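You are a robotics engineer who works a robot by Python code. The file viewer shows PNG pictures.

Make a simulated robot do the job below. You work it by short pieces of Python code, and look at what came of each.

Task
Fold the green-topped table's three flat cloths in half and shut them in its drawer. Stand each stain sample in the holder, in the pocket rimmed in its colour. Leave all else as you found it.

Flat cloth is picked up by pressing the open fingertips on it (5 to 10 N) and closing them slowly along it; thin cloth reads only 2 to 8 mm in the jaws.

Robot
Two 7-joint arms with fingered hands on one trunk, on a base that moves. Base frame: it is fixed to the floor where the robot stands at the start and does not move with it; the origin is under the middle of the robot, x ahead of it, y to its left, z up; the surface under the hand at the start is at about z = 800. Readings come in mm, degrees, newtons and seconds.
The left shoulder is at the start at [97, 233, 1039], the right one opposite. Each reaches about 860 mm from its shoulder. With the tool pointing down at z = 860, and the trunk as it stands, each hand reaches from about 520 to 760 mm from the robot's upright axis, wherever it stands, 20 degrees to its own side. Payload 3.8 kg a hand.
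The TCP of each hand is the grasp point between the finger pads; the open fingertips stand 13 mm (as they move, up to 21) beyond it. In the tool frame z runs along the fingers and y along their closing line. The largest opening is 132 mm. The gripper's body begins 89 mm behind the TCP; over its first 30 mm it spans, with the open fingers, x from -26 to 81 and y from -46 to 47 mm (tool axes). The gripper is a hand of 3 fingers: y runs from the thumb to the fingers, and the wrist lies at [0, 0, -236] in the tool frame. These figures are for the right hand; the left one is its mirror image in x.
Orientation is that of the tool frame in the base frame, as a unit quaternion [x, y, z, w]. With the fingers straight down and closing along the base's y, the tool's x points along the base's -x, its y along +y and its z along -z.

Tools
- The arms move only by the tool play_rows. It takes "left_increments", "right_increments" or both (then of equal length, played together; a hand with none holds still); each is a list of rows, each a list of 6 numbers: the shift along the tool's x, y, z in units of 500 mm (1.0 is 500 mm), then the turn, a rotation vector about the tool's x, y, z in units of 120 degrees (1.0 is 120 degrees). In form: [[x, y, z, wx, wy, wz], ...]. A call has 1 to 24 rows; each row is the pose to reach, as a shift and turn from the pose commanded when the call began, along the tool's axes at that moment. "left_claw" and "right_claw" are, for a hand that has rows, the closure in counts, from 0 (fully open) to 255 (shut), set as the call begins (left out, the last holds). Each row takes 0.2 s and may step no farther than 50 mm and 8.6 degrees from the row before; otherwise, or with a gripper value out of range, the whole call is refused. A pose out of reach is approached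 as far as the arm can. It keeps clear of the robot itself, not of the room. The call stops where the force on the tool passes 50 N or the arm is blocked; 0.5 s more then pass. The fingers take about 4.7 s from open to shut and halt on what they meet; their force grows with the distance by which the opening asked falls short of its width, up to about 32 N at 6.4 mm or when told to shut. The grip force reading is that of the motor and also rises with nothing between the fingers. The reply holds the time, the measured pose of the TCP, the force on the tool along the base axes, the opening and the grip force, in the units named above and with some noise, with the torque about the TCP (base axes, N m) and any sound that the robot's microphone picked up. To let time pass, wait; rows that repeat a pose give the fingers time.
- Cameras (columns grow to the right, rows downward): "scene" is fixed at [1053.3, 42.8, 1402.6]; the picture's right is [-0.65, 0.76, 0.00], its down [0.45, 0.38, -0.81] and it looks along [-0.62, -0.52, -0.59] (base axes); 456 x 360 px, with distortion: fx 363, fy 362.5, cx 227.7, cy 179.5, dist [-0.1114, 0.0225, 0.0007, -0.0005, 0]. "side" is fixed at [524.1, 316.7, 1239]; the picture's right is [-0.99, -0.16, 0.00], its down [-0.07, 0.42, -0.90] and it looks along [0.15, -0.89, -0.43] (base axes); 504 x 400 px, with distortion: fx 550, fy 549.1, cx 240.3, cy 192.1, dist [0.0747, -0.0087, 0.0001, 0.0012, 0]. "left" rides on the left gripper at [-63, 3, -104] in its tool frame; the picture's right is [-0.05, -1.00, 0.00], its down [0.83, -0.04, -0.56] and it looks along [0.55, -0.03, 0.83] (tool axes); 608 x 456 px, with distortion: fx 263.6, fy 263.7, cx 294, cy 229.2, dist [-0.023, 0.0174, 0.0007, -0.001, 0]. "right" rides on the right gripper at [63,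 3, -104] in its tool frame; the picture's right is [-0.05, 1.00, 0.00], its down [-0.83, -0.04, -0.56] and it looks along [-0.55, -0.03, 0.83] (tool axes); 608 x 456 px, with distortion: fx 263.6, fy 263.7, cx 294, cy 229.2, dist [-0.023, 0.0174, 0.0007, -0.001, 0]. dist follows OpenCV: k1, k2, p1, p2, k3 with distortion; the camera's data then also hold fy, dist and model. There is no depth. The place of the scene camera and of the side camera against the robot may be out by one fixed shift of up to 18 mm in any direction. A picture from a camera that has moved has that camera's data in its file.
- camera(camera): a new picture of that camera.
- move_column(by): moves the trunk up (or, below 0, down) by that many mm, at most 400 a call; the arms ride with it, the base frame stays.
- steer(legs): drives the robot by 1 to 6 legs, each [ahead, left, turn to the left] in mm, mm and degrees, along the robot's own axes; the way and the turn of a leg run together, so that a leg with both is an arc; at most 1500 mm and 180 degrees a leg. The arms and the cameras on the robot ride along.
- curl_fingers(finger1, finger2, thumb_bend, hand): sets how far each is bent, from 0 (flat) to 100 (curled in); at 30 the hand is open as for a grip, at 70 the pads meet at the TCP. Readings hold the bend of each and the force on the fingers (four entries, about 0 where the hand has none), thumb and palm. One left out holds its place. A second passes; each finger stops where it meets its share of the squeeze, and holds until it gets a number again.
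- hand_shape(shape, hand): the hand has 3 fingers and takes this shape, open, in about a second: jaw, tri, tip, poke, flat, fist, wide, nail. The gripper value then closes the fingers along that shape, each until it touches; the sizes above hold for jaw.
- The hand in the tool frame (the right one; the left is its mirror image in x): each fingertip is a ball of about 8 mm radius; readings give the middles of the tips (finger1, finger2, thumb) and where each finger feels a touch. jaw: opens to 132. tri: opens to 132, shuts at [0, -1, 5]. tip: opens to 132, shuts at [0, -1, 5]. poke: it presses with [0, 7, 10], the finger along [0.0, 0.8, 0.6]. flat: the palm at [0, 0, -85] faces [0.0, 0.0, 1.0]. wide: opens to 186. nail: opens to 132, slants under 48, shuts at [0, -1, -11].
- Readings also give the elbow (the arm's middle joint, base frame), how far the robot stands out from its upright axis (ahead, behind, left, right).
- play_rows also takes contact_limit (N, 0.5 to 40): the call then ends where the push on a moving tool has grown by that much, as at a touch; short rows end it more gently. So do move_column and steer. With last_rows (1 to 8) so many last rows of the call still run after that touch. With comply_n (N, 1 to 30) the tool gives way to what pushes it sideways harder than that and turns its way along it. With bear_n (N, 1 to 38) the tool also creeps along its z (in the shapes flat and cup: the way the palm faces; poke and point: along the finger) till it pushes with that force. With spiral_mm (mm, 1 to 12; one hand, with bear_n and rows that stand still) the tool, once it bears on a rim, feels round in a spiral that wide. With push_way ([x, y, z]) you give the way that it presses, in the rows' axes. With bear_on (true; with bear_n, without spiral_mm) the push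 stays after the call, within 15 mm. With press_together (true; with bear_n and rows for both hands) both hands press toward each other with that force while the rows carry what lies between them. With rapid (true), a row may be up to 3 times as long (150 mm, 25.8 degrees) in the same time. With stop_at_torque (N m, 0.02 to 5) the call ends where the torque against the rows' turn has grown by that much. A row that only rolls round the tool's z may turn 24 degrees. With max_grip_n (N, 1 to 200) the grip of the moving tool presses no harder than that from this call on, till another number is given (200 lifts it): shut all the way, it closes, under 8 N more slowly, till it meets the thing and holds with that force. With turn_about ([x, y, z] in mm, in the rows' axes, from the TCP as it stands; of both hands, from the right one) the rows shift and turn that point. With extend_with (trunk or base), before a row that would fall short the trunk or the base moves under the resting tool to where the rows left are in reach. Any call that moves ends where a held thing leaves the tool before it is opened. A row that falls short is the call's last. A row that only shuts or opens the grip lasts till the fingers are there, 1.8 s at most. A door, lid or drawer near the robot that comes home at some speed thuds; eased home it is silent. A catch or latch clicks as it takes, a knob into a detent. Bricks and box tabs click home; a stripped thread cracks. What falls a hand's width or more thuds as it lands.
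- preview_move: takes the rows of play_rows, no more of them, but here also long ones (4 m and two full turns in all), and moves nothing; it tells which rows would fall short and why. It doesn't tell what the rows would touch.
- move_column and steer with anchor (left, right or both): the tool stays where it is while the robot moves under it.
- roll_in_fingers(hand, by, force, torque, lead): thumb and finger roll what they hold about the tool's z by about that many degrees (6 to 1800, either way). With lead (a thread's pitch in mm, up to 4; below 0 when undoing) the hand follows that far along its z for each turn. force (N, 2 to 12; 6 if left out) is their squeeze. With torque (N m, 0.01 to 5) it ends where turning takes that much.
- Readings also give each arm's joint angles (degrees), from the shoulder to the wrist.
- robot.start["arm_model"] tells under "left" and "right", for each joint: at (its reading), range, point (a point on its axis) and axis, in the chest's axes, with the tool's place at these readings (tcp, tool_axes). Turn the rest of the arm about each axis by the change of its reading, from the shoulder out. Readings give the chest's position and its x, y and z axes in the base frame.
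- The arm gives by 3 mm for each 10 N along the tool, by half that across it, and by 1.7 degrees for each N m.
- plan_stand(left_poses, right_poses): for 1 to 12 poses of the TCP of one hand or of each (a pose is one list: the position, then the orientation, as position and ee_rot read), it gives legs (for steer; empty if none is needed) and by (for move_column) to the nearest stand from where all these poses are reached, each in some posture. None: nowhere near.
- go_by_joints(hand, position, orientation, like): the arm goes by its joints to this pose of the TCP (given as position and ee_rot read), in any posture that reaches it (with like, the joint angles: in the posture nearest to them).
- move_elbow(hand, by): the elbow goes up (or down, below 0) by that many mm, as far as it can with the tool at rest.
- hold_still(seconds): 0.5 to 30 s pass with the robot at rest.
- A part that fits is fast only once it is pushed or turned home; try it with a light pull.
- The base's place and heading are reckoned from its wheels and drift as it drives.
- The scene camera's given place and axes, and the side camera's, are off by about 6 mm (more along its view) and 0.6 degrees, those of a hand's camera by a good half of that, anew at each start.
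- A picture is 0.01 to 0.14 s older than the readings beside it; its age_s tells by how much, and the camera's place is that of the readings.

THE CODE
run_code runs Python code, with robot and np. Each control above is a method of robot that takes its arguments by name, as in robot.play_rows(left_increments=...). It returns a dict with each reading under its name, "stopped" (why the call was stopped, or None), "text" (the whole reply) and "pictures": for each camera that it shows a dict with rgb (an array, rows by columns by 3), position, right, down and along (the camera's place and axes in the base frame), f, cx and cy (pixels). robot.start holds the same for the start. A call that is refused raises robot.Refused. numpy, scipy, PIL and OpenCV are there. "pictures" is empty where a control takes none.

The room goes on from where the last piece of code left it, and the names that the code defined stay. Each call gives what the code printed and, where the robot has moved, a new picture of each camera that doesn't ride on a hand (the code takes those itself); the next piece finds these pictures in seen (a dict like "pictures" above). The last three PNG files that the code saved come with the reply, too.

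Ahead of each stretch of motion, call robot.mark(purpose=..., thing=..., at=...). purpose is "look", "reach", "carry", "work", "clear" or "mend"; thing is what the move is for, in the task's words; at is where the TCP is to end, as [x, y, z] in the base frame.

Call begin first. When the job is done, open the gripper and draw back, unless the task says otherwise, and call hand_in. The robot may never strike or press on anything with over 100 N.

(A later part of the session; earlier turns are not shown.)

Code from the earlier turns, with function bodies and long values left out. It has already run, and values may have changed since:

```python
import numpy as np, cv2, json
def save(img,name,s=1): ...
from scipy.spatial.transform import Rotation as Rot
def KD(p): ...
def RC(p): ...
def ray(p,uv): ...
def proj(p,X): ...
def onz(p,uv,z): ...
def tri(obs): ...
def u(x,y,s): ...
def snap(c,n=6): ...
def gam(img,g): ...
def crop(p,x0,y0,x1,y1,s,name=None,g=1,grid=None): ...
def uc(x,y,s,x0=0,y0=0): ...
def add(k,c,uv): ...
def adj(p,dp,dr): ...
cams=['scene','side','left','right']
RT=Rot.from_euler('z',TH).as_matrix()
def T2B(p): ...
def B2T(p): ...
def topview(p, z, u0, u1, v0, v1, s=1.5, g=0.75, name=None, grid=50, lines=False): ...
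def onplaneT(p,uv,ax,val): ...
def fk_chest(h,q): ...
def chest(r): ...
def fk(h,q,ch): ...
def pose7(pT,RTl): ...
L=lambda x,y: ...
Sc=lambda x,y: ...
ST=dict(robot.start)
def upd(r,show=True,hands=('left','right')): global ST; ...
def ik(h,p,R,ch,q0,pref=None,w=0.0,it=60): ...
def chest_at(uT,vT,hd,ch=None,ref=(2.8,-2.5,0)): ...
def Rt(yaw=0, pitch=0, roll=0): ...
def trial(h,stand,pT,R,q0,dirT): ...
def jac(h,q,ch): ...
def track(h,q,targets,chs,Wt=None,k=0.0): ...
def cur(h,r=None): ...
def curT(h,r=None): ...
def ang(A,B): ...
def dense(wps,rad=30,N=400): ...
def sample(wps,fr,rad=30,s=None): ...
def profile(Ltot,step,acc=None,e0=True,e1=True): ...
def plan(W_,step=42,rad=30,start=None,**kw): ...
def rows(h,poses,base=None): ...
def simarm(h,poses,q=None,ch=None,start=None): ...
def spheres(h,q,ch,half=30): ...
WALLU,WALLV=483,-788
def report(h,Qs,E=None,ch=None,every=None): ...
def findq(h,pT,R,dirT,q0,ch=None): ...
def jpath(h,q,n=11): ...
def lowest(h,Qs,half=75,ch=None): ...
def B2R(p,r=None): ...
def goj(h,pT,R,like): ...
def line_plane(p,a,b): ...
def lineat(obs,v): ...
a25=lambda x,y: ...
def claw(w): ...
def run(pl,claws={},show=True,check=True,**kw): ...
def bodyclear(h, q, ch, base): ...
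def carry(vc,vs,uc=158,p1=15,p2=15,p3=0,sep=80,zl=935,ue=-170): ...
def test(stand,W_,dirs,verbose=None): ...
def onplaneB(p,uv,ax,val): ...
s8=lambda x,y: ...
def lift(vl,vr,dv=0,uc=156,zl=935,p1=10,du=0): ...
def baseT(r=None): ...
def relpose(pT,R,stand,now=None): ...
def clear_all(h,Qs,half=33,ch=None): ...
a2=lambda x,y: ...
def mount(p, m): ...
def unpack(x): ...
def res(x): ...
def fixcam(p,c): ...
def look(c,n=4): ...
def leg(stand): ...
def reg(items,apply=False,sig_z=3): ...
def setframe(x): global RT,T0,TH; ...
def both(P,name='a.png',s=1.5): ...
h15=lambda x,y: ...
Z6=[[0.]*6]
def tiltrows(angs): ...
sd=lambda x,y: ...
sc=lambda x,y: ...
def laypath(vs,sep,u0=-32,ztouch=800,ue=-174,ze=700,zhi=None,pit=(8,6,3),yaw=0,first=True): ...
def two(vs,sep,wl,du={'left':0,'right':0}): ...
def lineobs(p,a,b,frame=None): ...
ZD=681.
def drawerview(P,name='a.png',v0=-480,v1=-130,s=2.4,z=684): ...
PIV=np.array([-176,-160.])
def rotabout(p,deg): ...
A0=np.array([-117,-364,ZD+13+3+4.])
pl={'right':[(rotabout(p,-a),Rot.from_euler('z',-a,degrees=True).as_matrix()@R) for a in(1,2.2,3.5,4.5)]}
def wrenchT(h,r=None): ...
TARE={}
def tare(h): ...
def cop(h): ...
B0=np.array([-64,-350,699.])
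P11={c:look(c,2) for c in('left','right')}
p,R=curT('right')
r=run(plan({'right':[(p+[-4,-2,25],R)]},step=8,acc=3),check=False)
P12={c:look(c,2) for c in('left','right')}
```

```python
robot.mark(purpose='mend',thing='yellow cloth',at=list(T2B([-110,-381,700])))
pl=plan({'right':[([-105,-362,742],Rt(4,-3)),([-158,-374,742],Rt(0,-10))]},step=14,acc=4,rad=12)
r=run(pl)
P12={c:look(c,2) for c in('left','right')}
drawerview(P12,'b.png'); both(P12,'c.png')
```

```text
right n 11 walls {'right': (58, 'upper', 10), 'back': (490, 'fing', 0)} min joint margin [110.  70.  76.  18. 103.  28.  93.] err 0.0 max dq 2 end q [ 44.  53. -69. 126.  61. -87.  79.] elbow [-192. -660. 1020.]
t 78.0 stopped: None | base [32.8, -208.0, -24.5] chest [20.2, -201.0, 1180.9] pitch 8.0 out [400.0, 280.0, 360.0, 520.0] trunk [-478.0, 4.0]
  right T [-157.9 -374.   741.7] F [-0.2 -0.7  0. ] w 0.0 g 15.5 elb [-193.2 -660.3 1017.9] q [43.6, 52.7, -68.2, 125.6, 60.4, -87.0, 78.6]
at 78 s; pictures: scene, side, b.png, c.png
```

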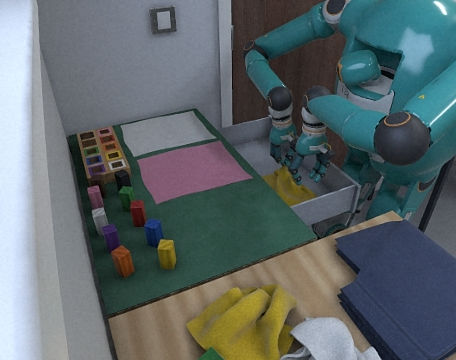

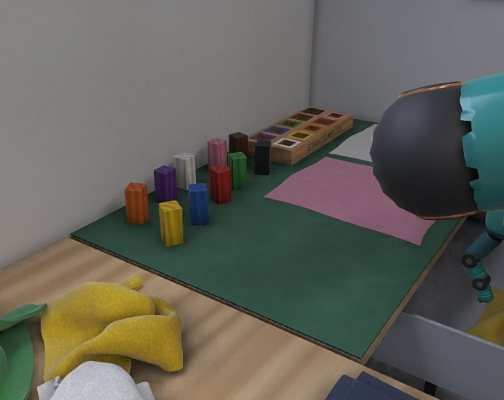

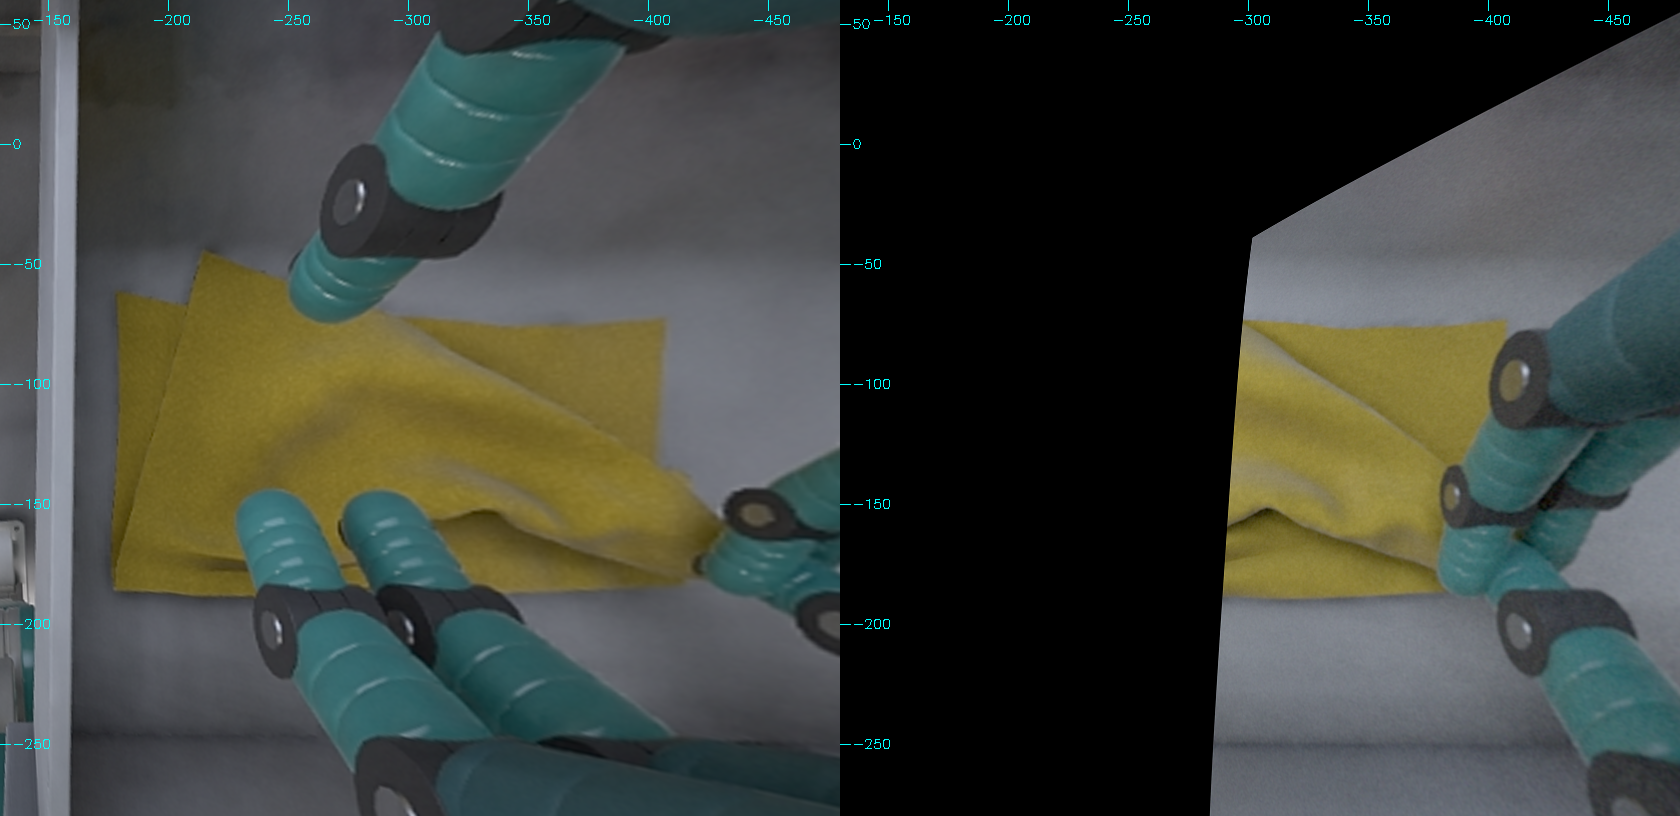

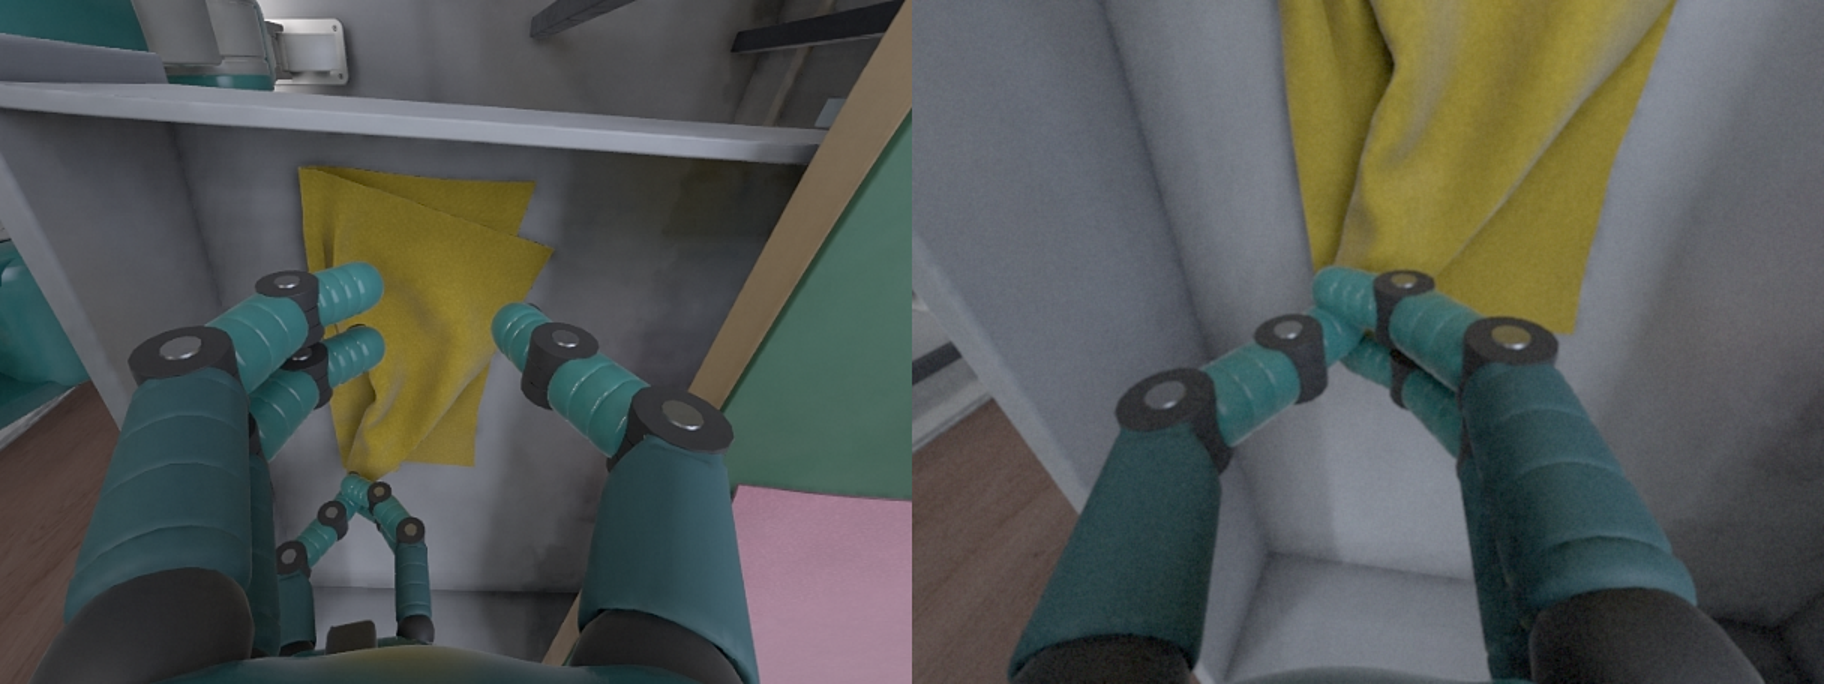

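```python
pl=plan({'right':[([-112,-366,725],Rt(0,-3)),([-108,-379,701],Rt(-2,0))]},step=14,acc=4,rad=10)
r=run(pl,check=False)
P12={c:look(c,2) for c in('left','right')}
drawerview(P12,'b.png'); both(P12,'c.png')
```

```text
t 80.2 stopped: None | base [32.8, -208.0, -24.5] chest [20.8, -201.2, 1180.4] pitch 8.1 out [400.0, 280.0, 360.0, 520.0] trunk [-478.0, 4.0]
  right T [-108.2 -378.6  701.2] F [-0.9 -0.6  0.1] w 0.0 g 16.0 elb [-196.2 -655.3 1007.9] q [42.5, 51.2, -70.4, 118.8, 48.6, -80.3, 78.3]
at 83 s; pictures: scene, side, b.png, c.png
```

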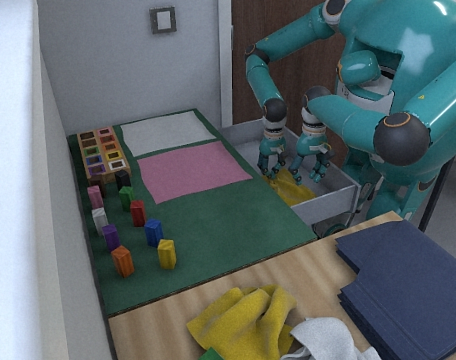

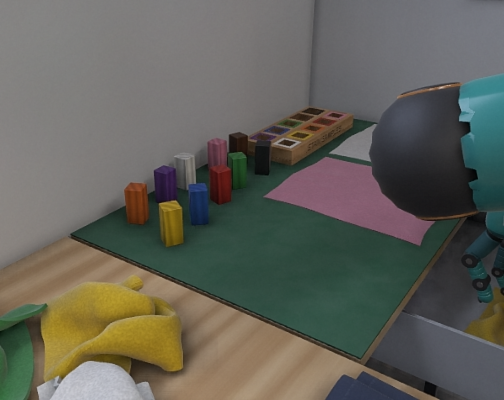

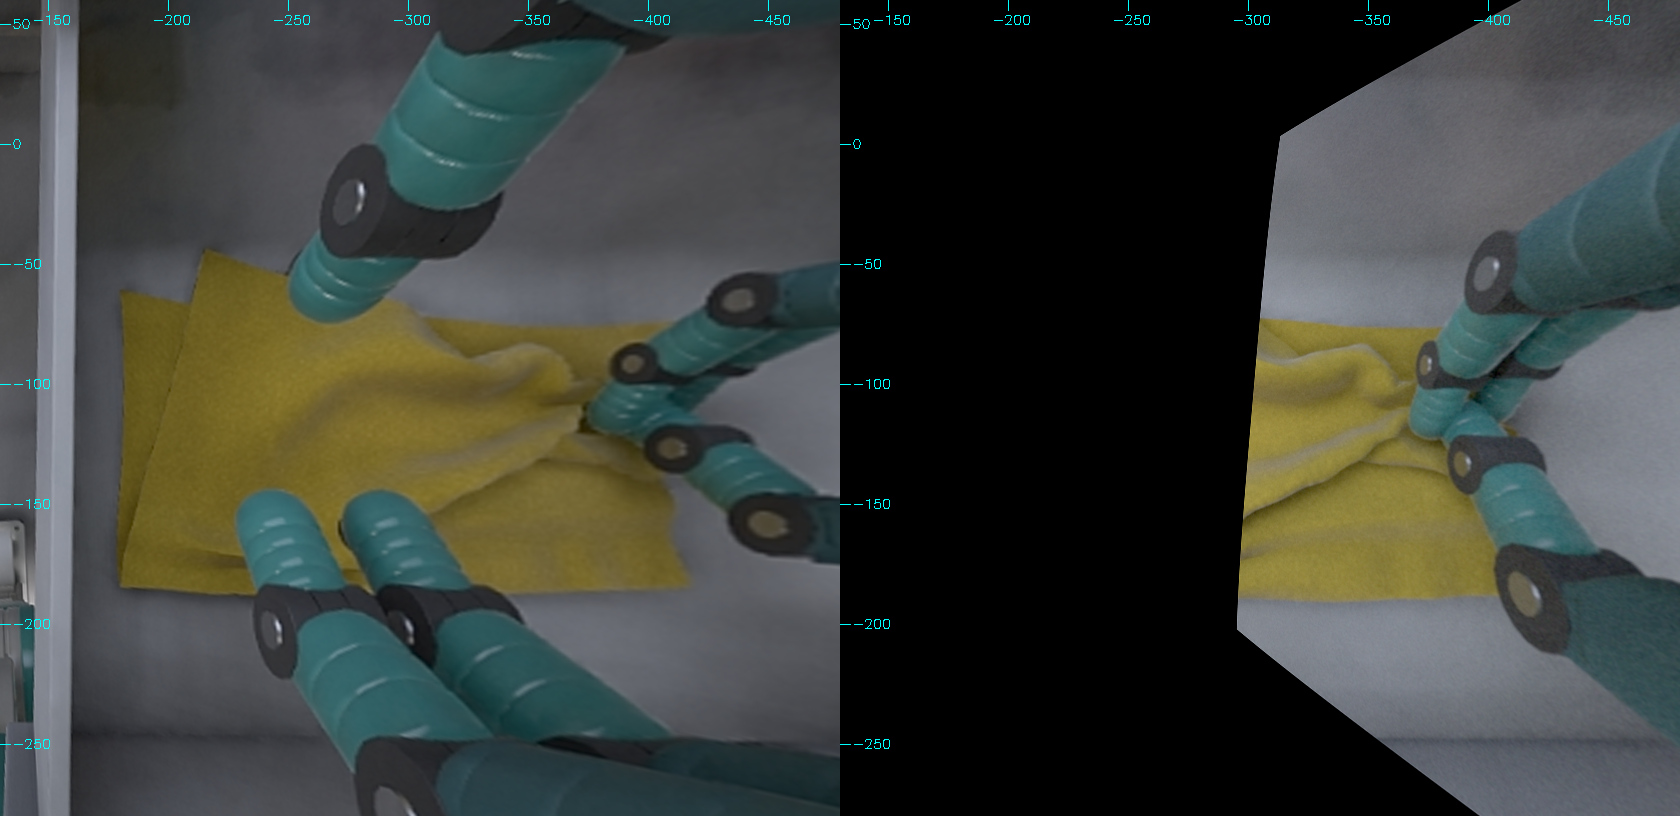

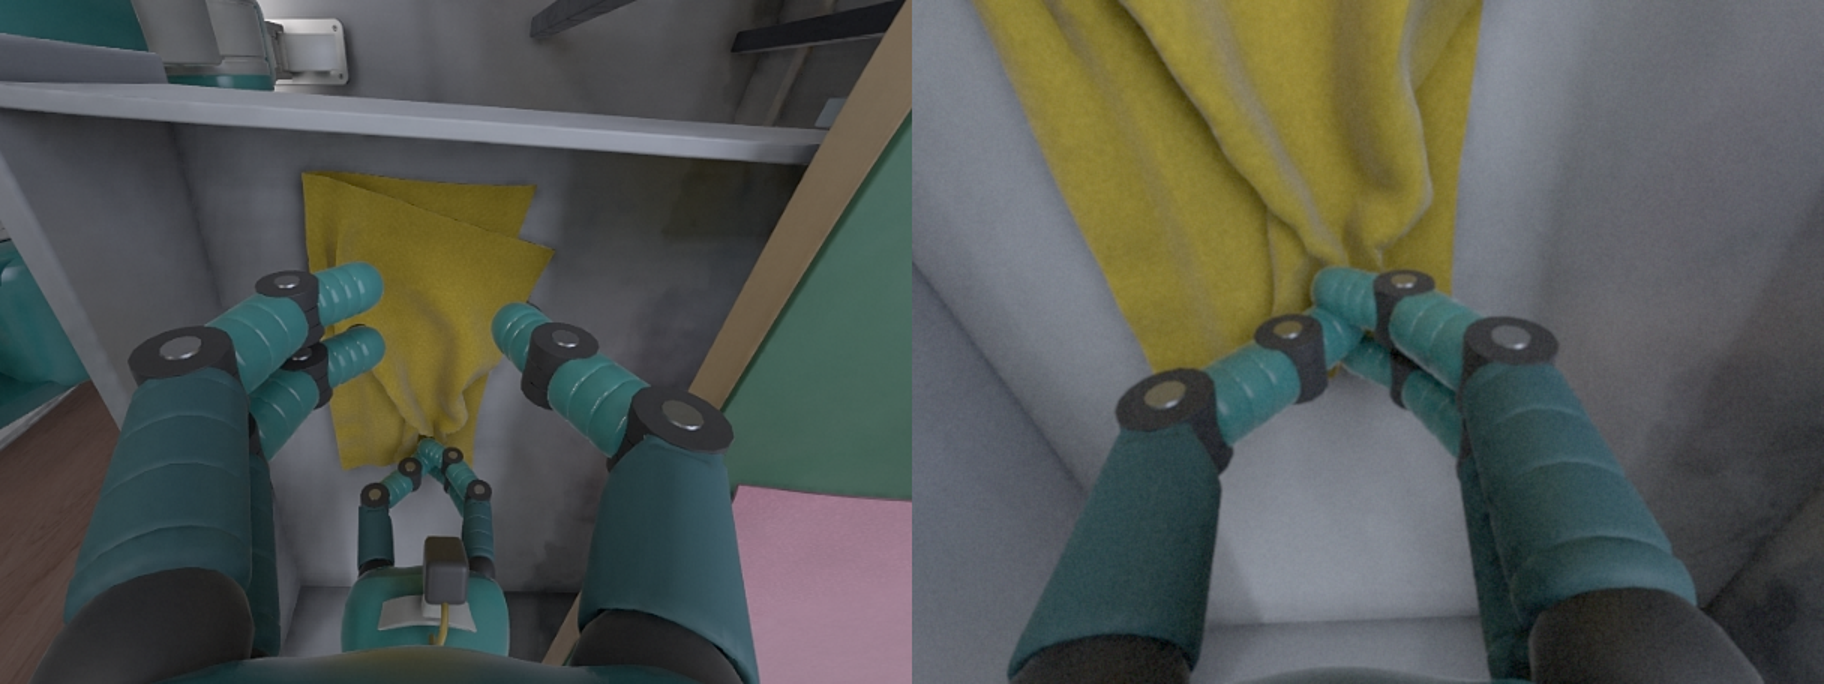

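```python
robot.mark(purpose='mend',thing='yellow cloth',at=list(T2B([-178,-396,738])))
pl=plan({'right':[([-125,-382,730],Rt(-2,-4)),([-178,-396,738],Rt(-4,-14))]},step=16,acc=5,rad=12)
Qs,E=simarm('right',pl['right']); report('right',Qs,E)
r=run(pl,check=False)
P12={c:look(c,2) for c in('left','right')}
drawerview(P12,'b.png')
```

```text
right n 9 walls {'right': (42, 'upper', 8), 'back': (530, 'fing', 0)} min joint margin [108.  74.  77.  18. 100.  29.  92.] err 0.0 max dq 3 end q [ 42.  56. -68. 126.  64. -86.  80.] elbow [-207. -676. 1026.]
t 85.8 stopped: None | base [32.8, -208.0, -24.5] chest [20.8, -201.2, 1180.4] pitch 8.1 out [400.0, 280.0, 360.0, 540.0] trunk [-478.0, 4.0]
  right T [-178.1 -396.6  737.6] F [-0.7 -0.6 -0.3] w 0.0 g 16.1 elb [-208.7 -676.3 1023.9] q [41.2, 56.3, -67.6, 126.3, 63.3, -85.9, 79.9]
at 88 s; pictures: scene, side, b.png
```

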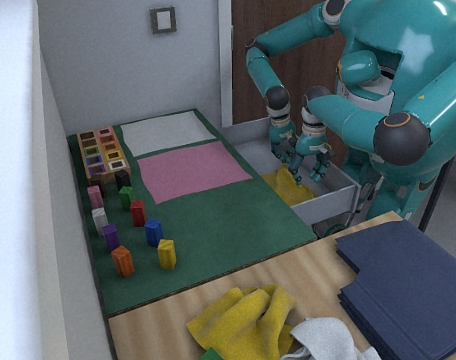

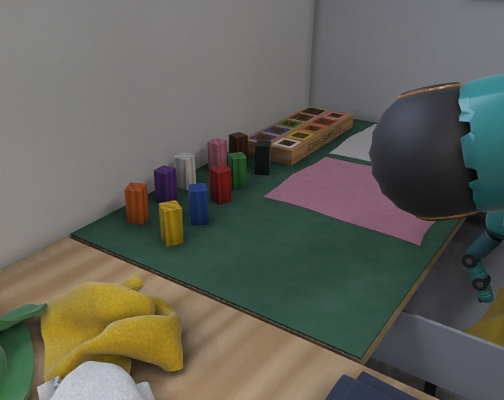

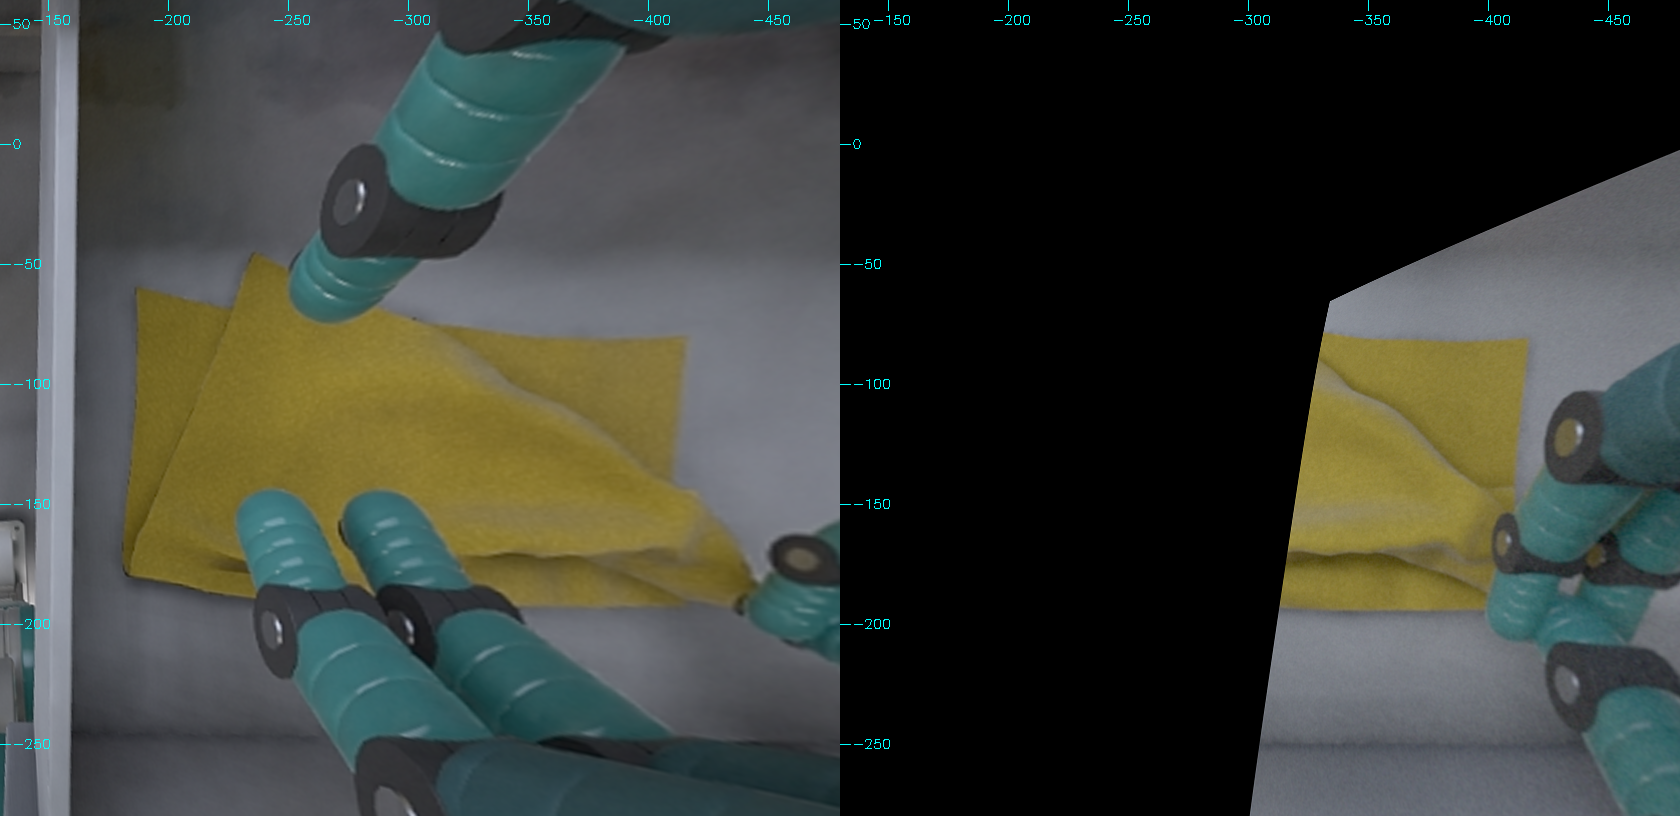

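```python
r=upd(robot.play_rows(right_increments=Z6,right_claw=claw(22)),hands=['right'])
CL=np.array([-84,-195,ZD+13+9]); CR=np.array([-105,-397,ZD+13+9])
robot.mark(purpose='mend',thing='yellow cloth',at=list(T2B(CR)))
pl=plan({'right':[([-160,-396,750],Rt(-4,-10)),(CR+[-4,0,28],Rt(-4,0)),(CR,Rt(-4,0.3))],
         'left':[([-102,-198,775],Rt(178,0)),(CL+[-2,0,28],Rt(176,-1.5)),(CL,Rt(176,-1.8))]},step=16,acc=5,rad=12)
r=run(pl,{'left':21,'right':22})
P12={c:look(c,2) for c in('left','right')}
drawerview(P12,'b.png'); both(P12,'c.png')
for h in('left','right'):
    p,R=curT(h); print(h,(np.array(ST[h+'_fingertips'])@R.T+p).round(1))
```

```text
t 91.3 stopped: None | base [32.8, -208.0, -24.5] chest [20.8, -201.2, 1180.4] pitch 8.1 out [400.0, 280.0, 360.0, 540.0] trunk [-478.0, 4.0]
  right T [-177.9 -396.5  737.6] F [-0.7 -0.9 -0.3] w 21.4 g 0.1 elb [-208.7 -676.3 1023.9] q [41.2, 56.3, -67.6, 126.3, 63.3, -85.9, 79.9]
right n 10 walls {'right': (40, 'upper', 2), 'back': (526, 'fing', 9)} min joint margin [107.  77.  78.  16. 101.  29.  91.] err 0.0 max dq 3 end q [ 41.  54. -69. 120.  48. -79.  78.] elbow [-207. -668. 1015.]
left n 10 walls {'right': (551, 'hand', 0), 'back': (479, 'upper', 0)} min joint margin [94. 49. 56. 28. 46. 33. 69.] err 0.0 max dq 2 end q [  69.   26.  -91.  100. -118.   72.   89.] elbow [ -82.   86. 1042.]
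t 93.6 stopped: None | base [32.8, -207.9, -24.5] chest [20.4, -201.1, 1180.7] pitch 8.0 out [390.0, 280.0, 350.0, 530.0] trunk [-478.0, 4.0]
  right T [-105.7 -397.   702.7] F [-0.8 -0.7 -0.1] w 21.8 g 0.1 elb [-204.9 -667.9 1015.9] q [41.4, 54.1, -69.7, 119.7, 48.3, -78.9, 78.8]
  left T [ -84.  -195.4  702.8] F [ 0.   0.1 -0.4] w 22.6 g 0.1 elb [ -83.4   84.8 1040. ] q [69.0, 25.3, -90.6, 99.1, -117.7, 73.1, 89.3]
left [[-101.4 -182.8  698.5]
 [-102.9 -206.6  698.5]
 [ -63.7 -196.7  698.6]]
right [[ -86.1 -386.5  698.5]
 [ -88.5 -410.8  698. ]
 [-126.3 -395.9  698.6]]
at 94 s; pictures: scene, side, b.png, c.png
```

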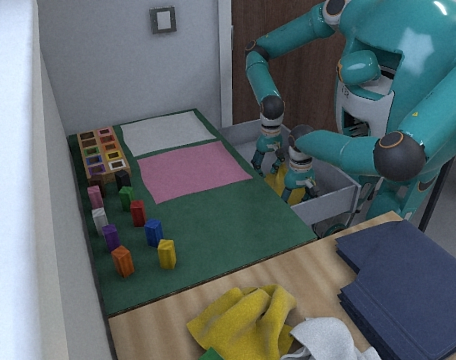

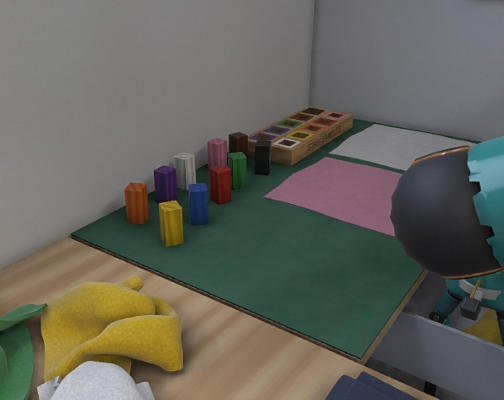

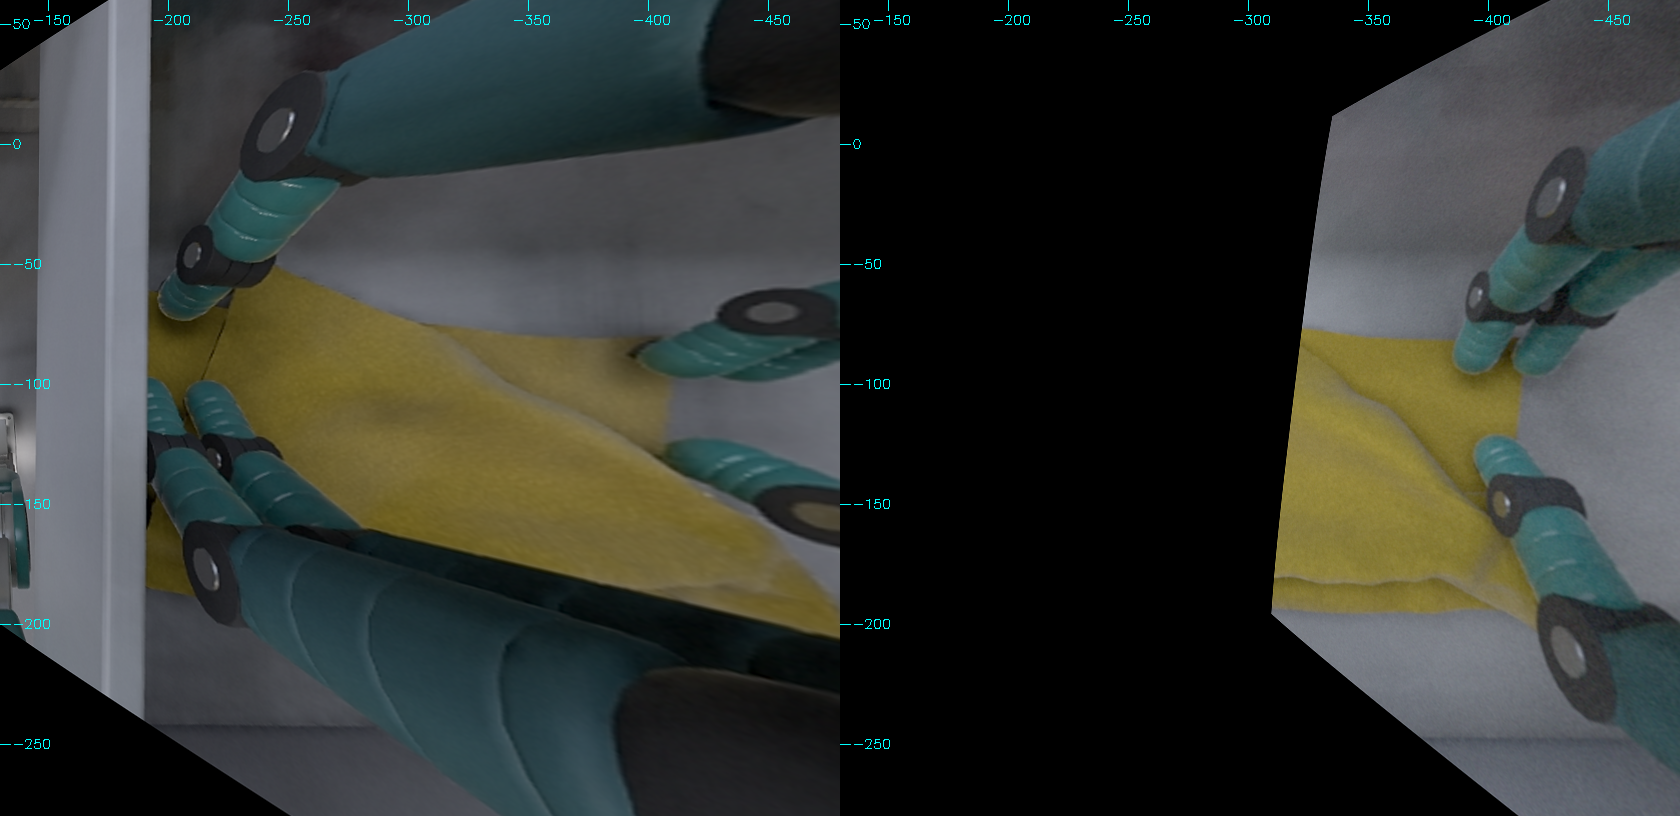

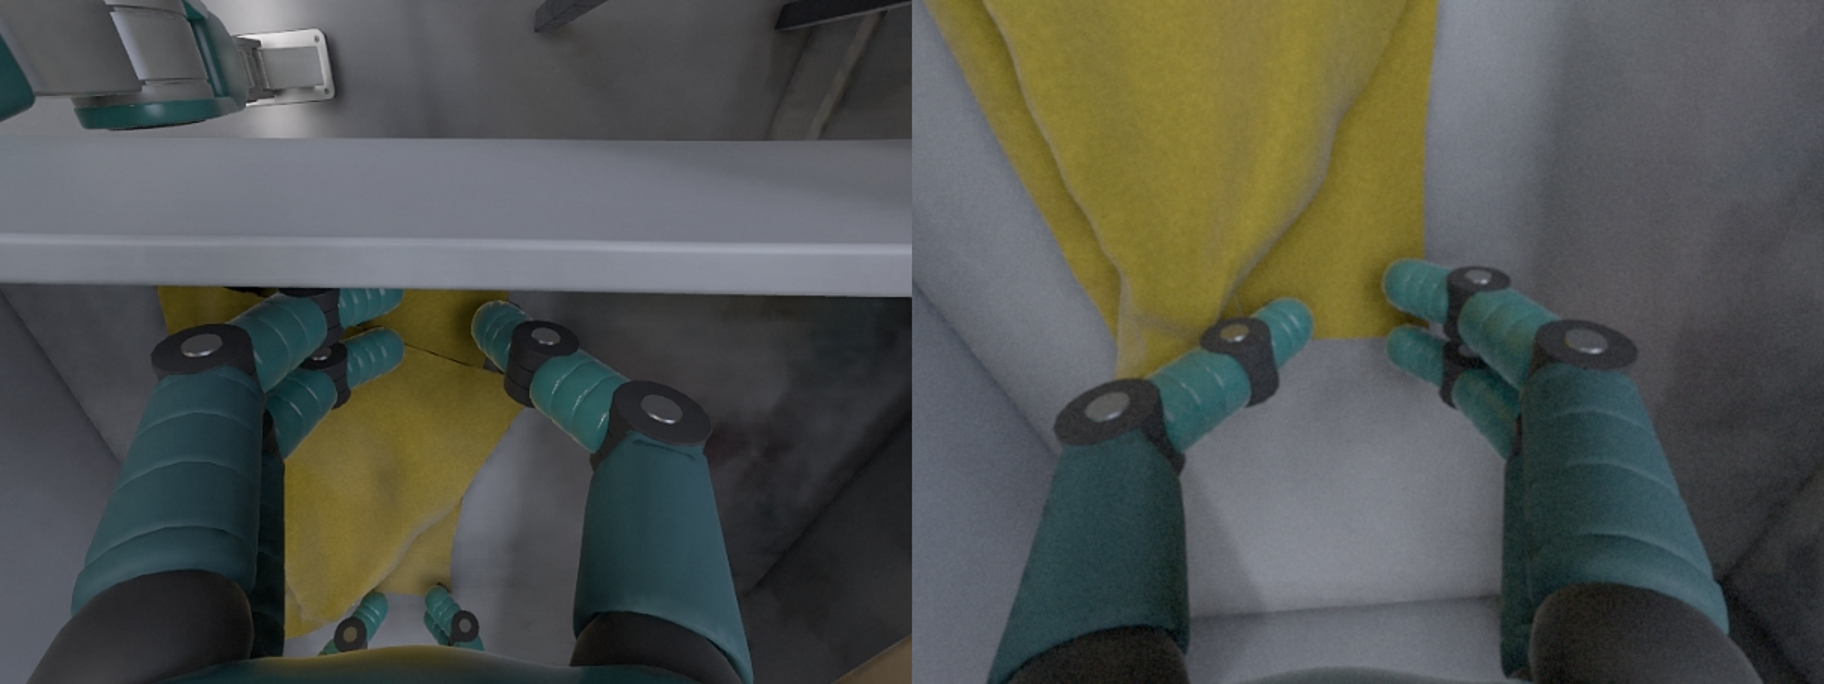

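```python
tare('left'); tare('right')
r=upd(robot.play_rows(left_increments=Z6*6,right_increments=Z6*6,bear_n=6)); print(cop('left'),cop('right'))
for h in('left','right'):
    p,R=curT(h); print(h,(np.array(ST[h+'_fingertips'])@R.T+p).round(1))
```

```text
t 95.3 stopped: None | base [32.8, -208.0, -24.5] chest [19.8, -200.6, 1180.9] pitch 7.9 out [390.0, 280.0, 350.0, 530.0] trunk [-478.0, 4.0]
  left T [ -83.4 -195.8  694.3] F [1.6 0.8 8.4] w 22.6 g 0.1 elb [ -86.    83.8 1035. ] q [68.2, 24.8, -91.1, 97.9, -118.9, 72.2, 89.1]
  right T [-105.1 -396.6  695.3] F [-0.8 -2.   8.5] w 22.2 g 0.1 elb [-206.5 -666.4 1013. ] q [40.9, 53.4, -70.0, 118.4, 47.5, -78.1, 78.3]
(8.8, 11.6) (8.6, -1.9)
left [[-100.9 -183.2  689.9]
 [-102.3 -207.   689.9]
 [ -64.4 -196.9  690.6]]
right [[ -85.5 -386.1  691.1]
 [ -87.9 -410.5  690.6]
 [-124.9 -395.1  691.2]]
at 95 s; pictures: scene, side
```

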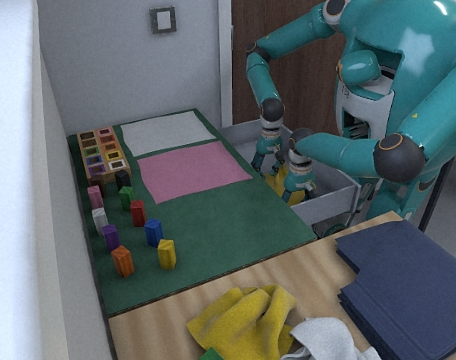

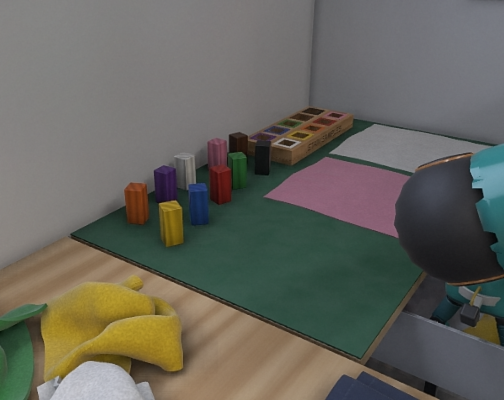

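```python
r=upd(robot.play_rows(left_increments=Z6*9,right_increments=Z6*9,left_claw=255,right_claw=255,bear_n=7,max_grip_n=16)); print(cop('left'),cop('right'))
pl=plan({h:[(curT(h)[0]+[3,0,32],curT(h)[1])] for h in('left','right')},step=8,acc=3)
r=run(pl,check=False)
for h in('left','right'): print(r[h+'_fingertips'])
P12={c:look(c,2) for c in('left','right')}
drawerview(P12,'b.png'); both(P12,'c.png')
```

```text
t 97.5 stopped: None | base [32.8, -207.9, -24.5] chest [20.0, -200.6, 1180.8] pitch 8.0 out [390.0, 280.0, 350.0, 530.0] trunk [-478.0, 4.0]
  left T [ -83.8 -196.5  694.3] F [ 0.2 -0.8  5.8] w 0.0 g 16.1 elb [ -86.    83.8 1035. ] q [68.2, 24.7, -91.0, 97.8, -118.7, 72.2, 88.9]
  right T [-105.6 -396.1  696.3] F [-1.5  0.5  4.7] w 0.0 g 15.8 elb [-206.5 -666.4 1013. ] q [40.9, 53.5, -69.9, 118.7, 47.6, -78.1, 78.4]
   right_touch [None, None, [4.1, -8.4, 15.3]]
(6.2, -4.1) (4.8, -2.2)
t 99.4 stopped: None | base [32.8, -208.0, -24.5] chest [20.5, -201.0, 1180.7] pitch 8.0 out [400.0, 280.0, 350.0, 530.0] trunk [-478.0, 4.0]
  left T [ -81.1 -195.4  723.6] F [-0.2 -1.7 -1. ] w 0.0 g 15.8 elb [ -79.5   88.6 1051.1] q [70.5, 26.5, -89.0, 101.7, -116.2, 75.0, 89.9]
  right T [-102.2 -396.7  726. ] F [-0.5  1.1 -0.5] w 0.0 g 16.1 elb [-201.1 -671.5 1026. ] q [42.7, 55.4, -67.8, 122.6, 50.7, -81.3, 79.4]
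[[-12.1, 5.1, 6.1], [12.2, 3.6, 5.2], [0.6, -6.0, 4.3]]
[[11.6, 5.4, 6.7], [-12.1, 0.4, 5.0], [-0.1, -5.6, 5.1]]
at 99 s; pictures: scene, side, b.png, c.png
```

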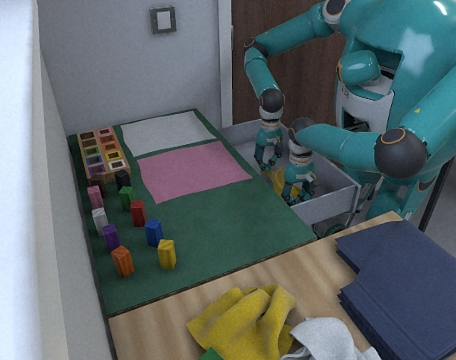

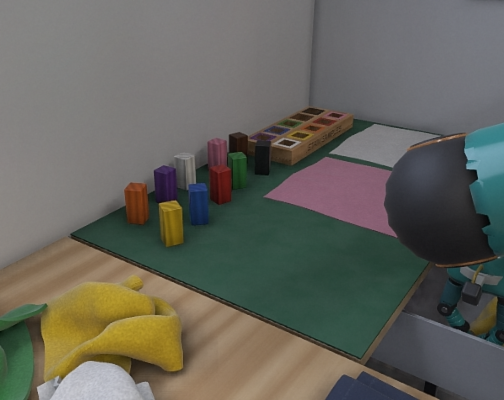

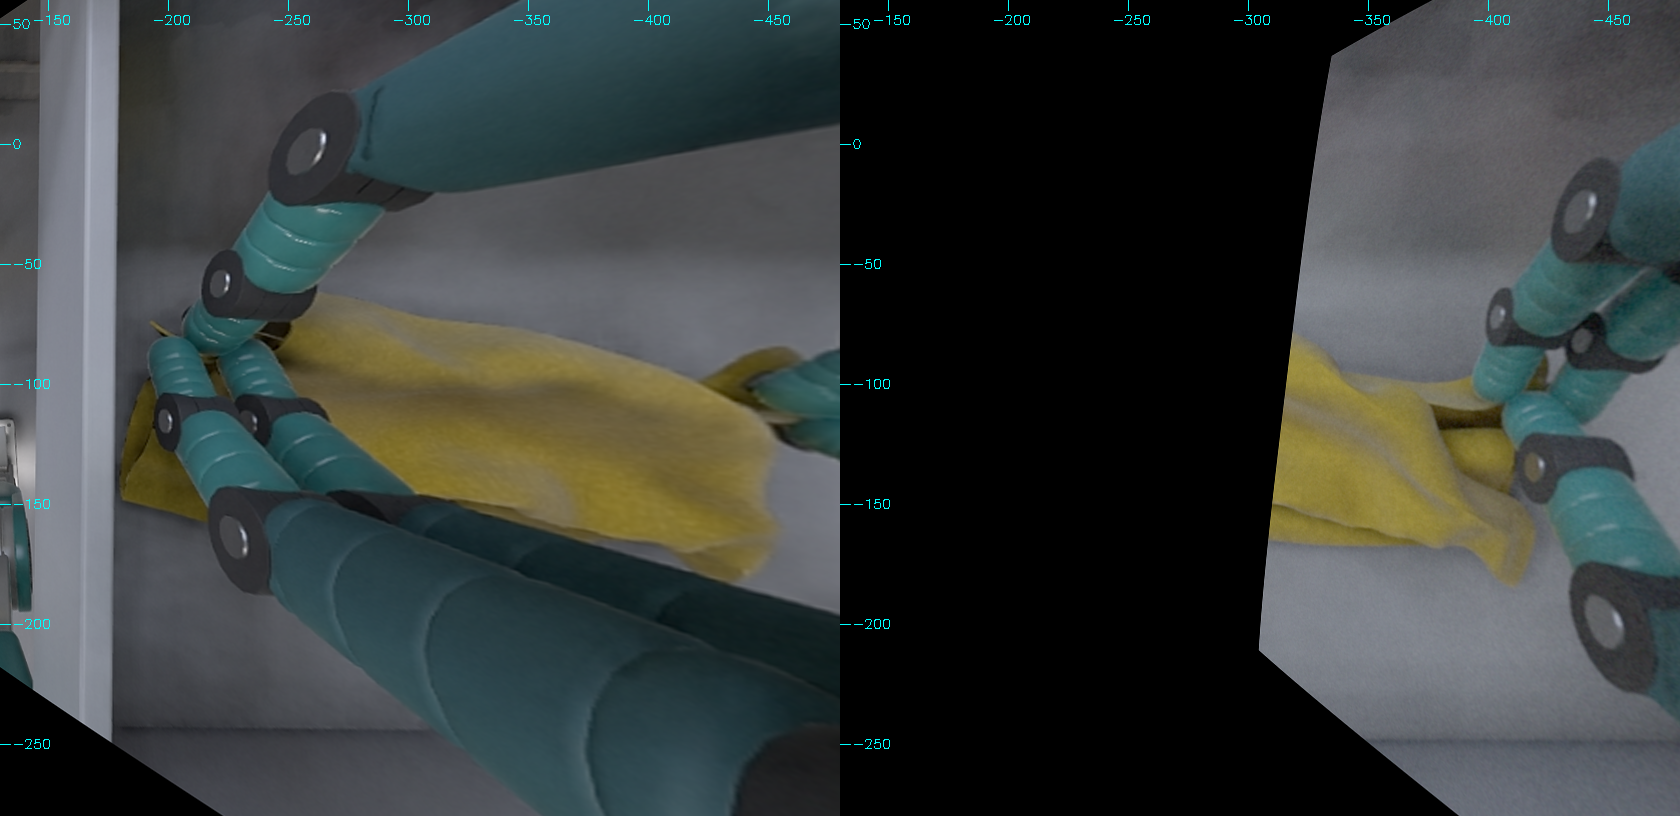

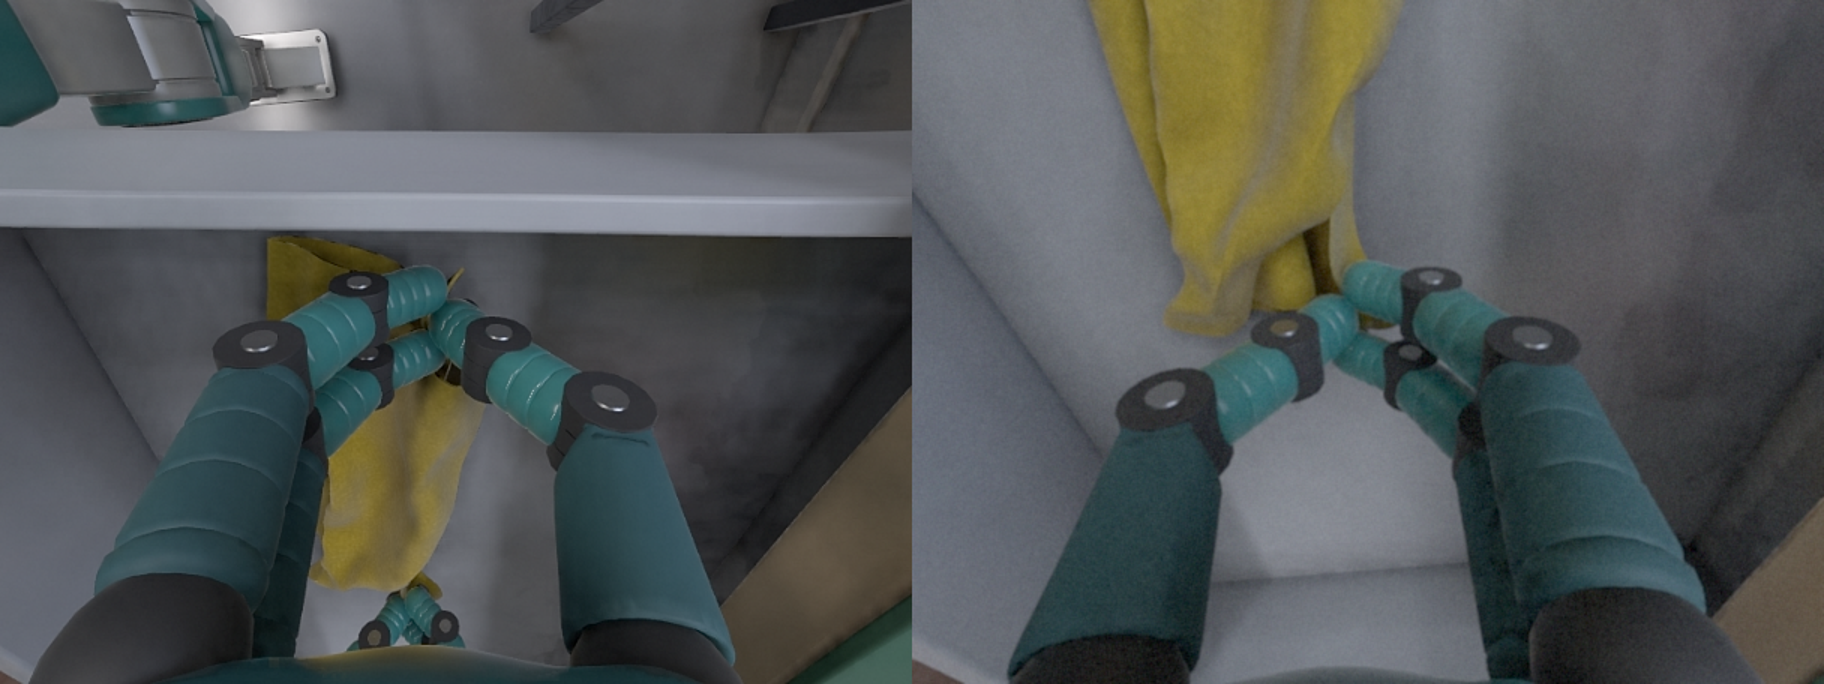

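```python
VS=-285; SEP=100.5
robot.mark(purpose='mend',thing='yellow cloth',at=list(T2B([-50,VS-SEP,955])))
D0={'left':0,'right':0}
pl=plan(two(VS,SEP,[(-80,-291,800,2),(-50,None,955,7)],D0),step=24,acc=6,rad=20)
for h in pl:
    Qs,E=simarm(h,pl[h]); report(h,Qs,E); print('body',min(round(bodyclear(h,x,chest(ST),baseT())) for x in Qs))
    if h=='right': assert min(c[1]-r_-WALLV for q in Qs for c,r_,n in spheres(h,q,chest(ST)))>30
r=run(pl,check=False)
P12={c:look(c,2) for c in cams}
both(P12,'c.png'); crop(P12['scene'],180,60,380,260,5,'b.png',.75); crop(P12['side'],340,100,504,400,4,'a.png',.75)
```

```text
left n 14 walls {'right': (554, 'fore', 0), 'back': (465, 'upper', 13)} min joint margin [80. 50. 58. 23. 48. 23. 71.] err 0.0 max dq 3 end q [ 90.  38. -71. 121. -98.  92. 101.] elbow [ -52.  113. 1187.]
body 96
right n 14 walls {'right': (41, 'upper', 8), 'back': (477, 'fing', 13)} min joint margin [104.  79.  79.   9.  84.  17.  90.] err 0.0 max dq 3 end q [ 66.  63. -50. 135.  80. -98.  82.] elbow [-144. -674. 1143.]
body 139
t 102.7 stopped: None | base [32.8, -208.0, -24.5] chest [20.5, -201.1, 1180.7] pitch 8.0 out [400.0, 280.0, 370.0, 540.0] trunk [-478.0, 4.0]
  left T [ -49.8 -184.5  954.5] F [ 0.3 -0.9 -0.9] w 0.0 g 16.1 elb [ -52.   114.6 1185.2] q [89.9, 37.9, -70.9, 120.4, -97.9, 92.0, 100.0]
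  right T [ -49.8 -387.1  954.5] F [-0.4  0.2 -0.3] w 0.0 g 16.4 elb [-145.2 -675.5 1142.8] q [65.7, 63.6, -49.6, 134.5, 80.8, -98.0, 81.3]
at 105 s; pictures: scene, side, c.png, b.png, a.png
```

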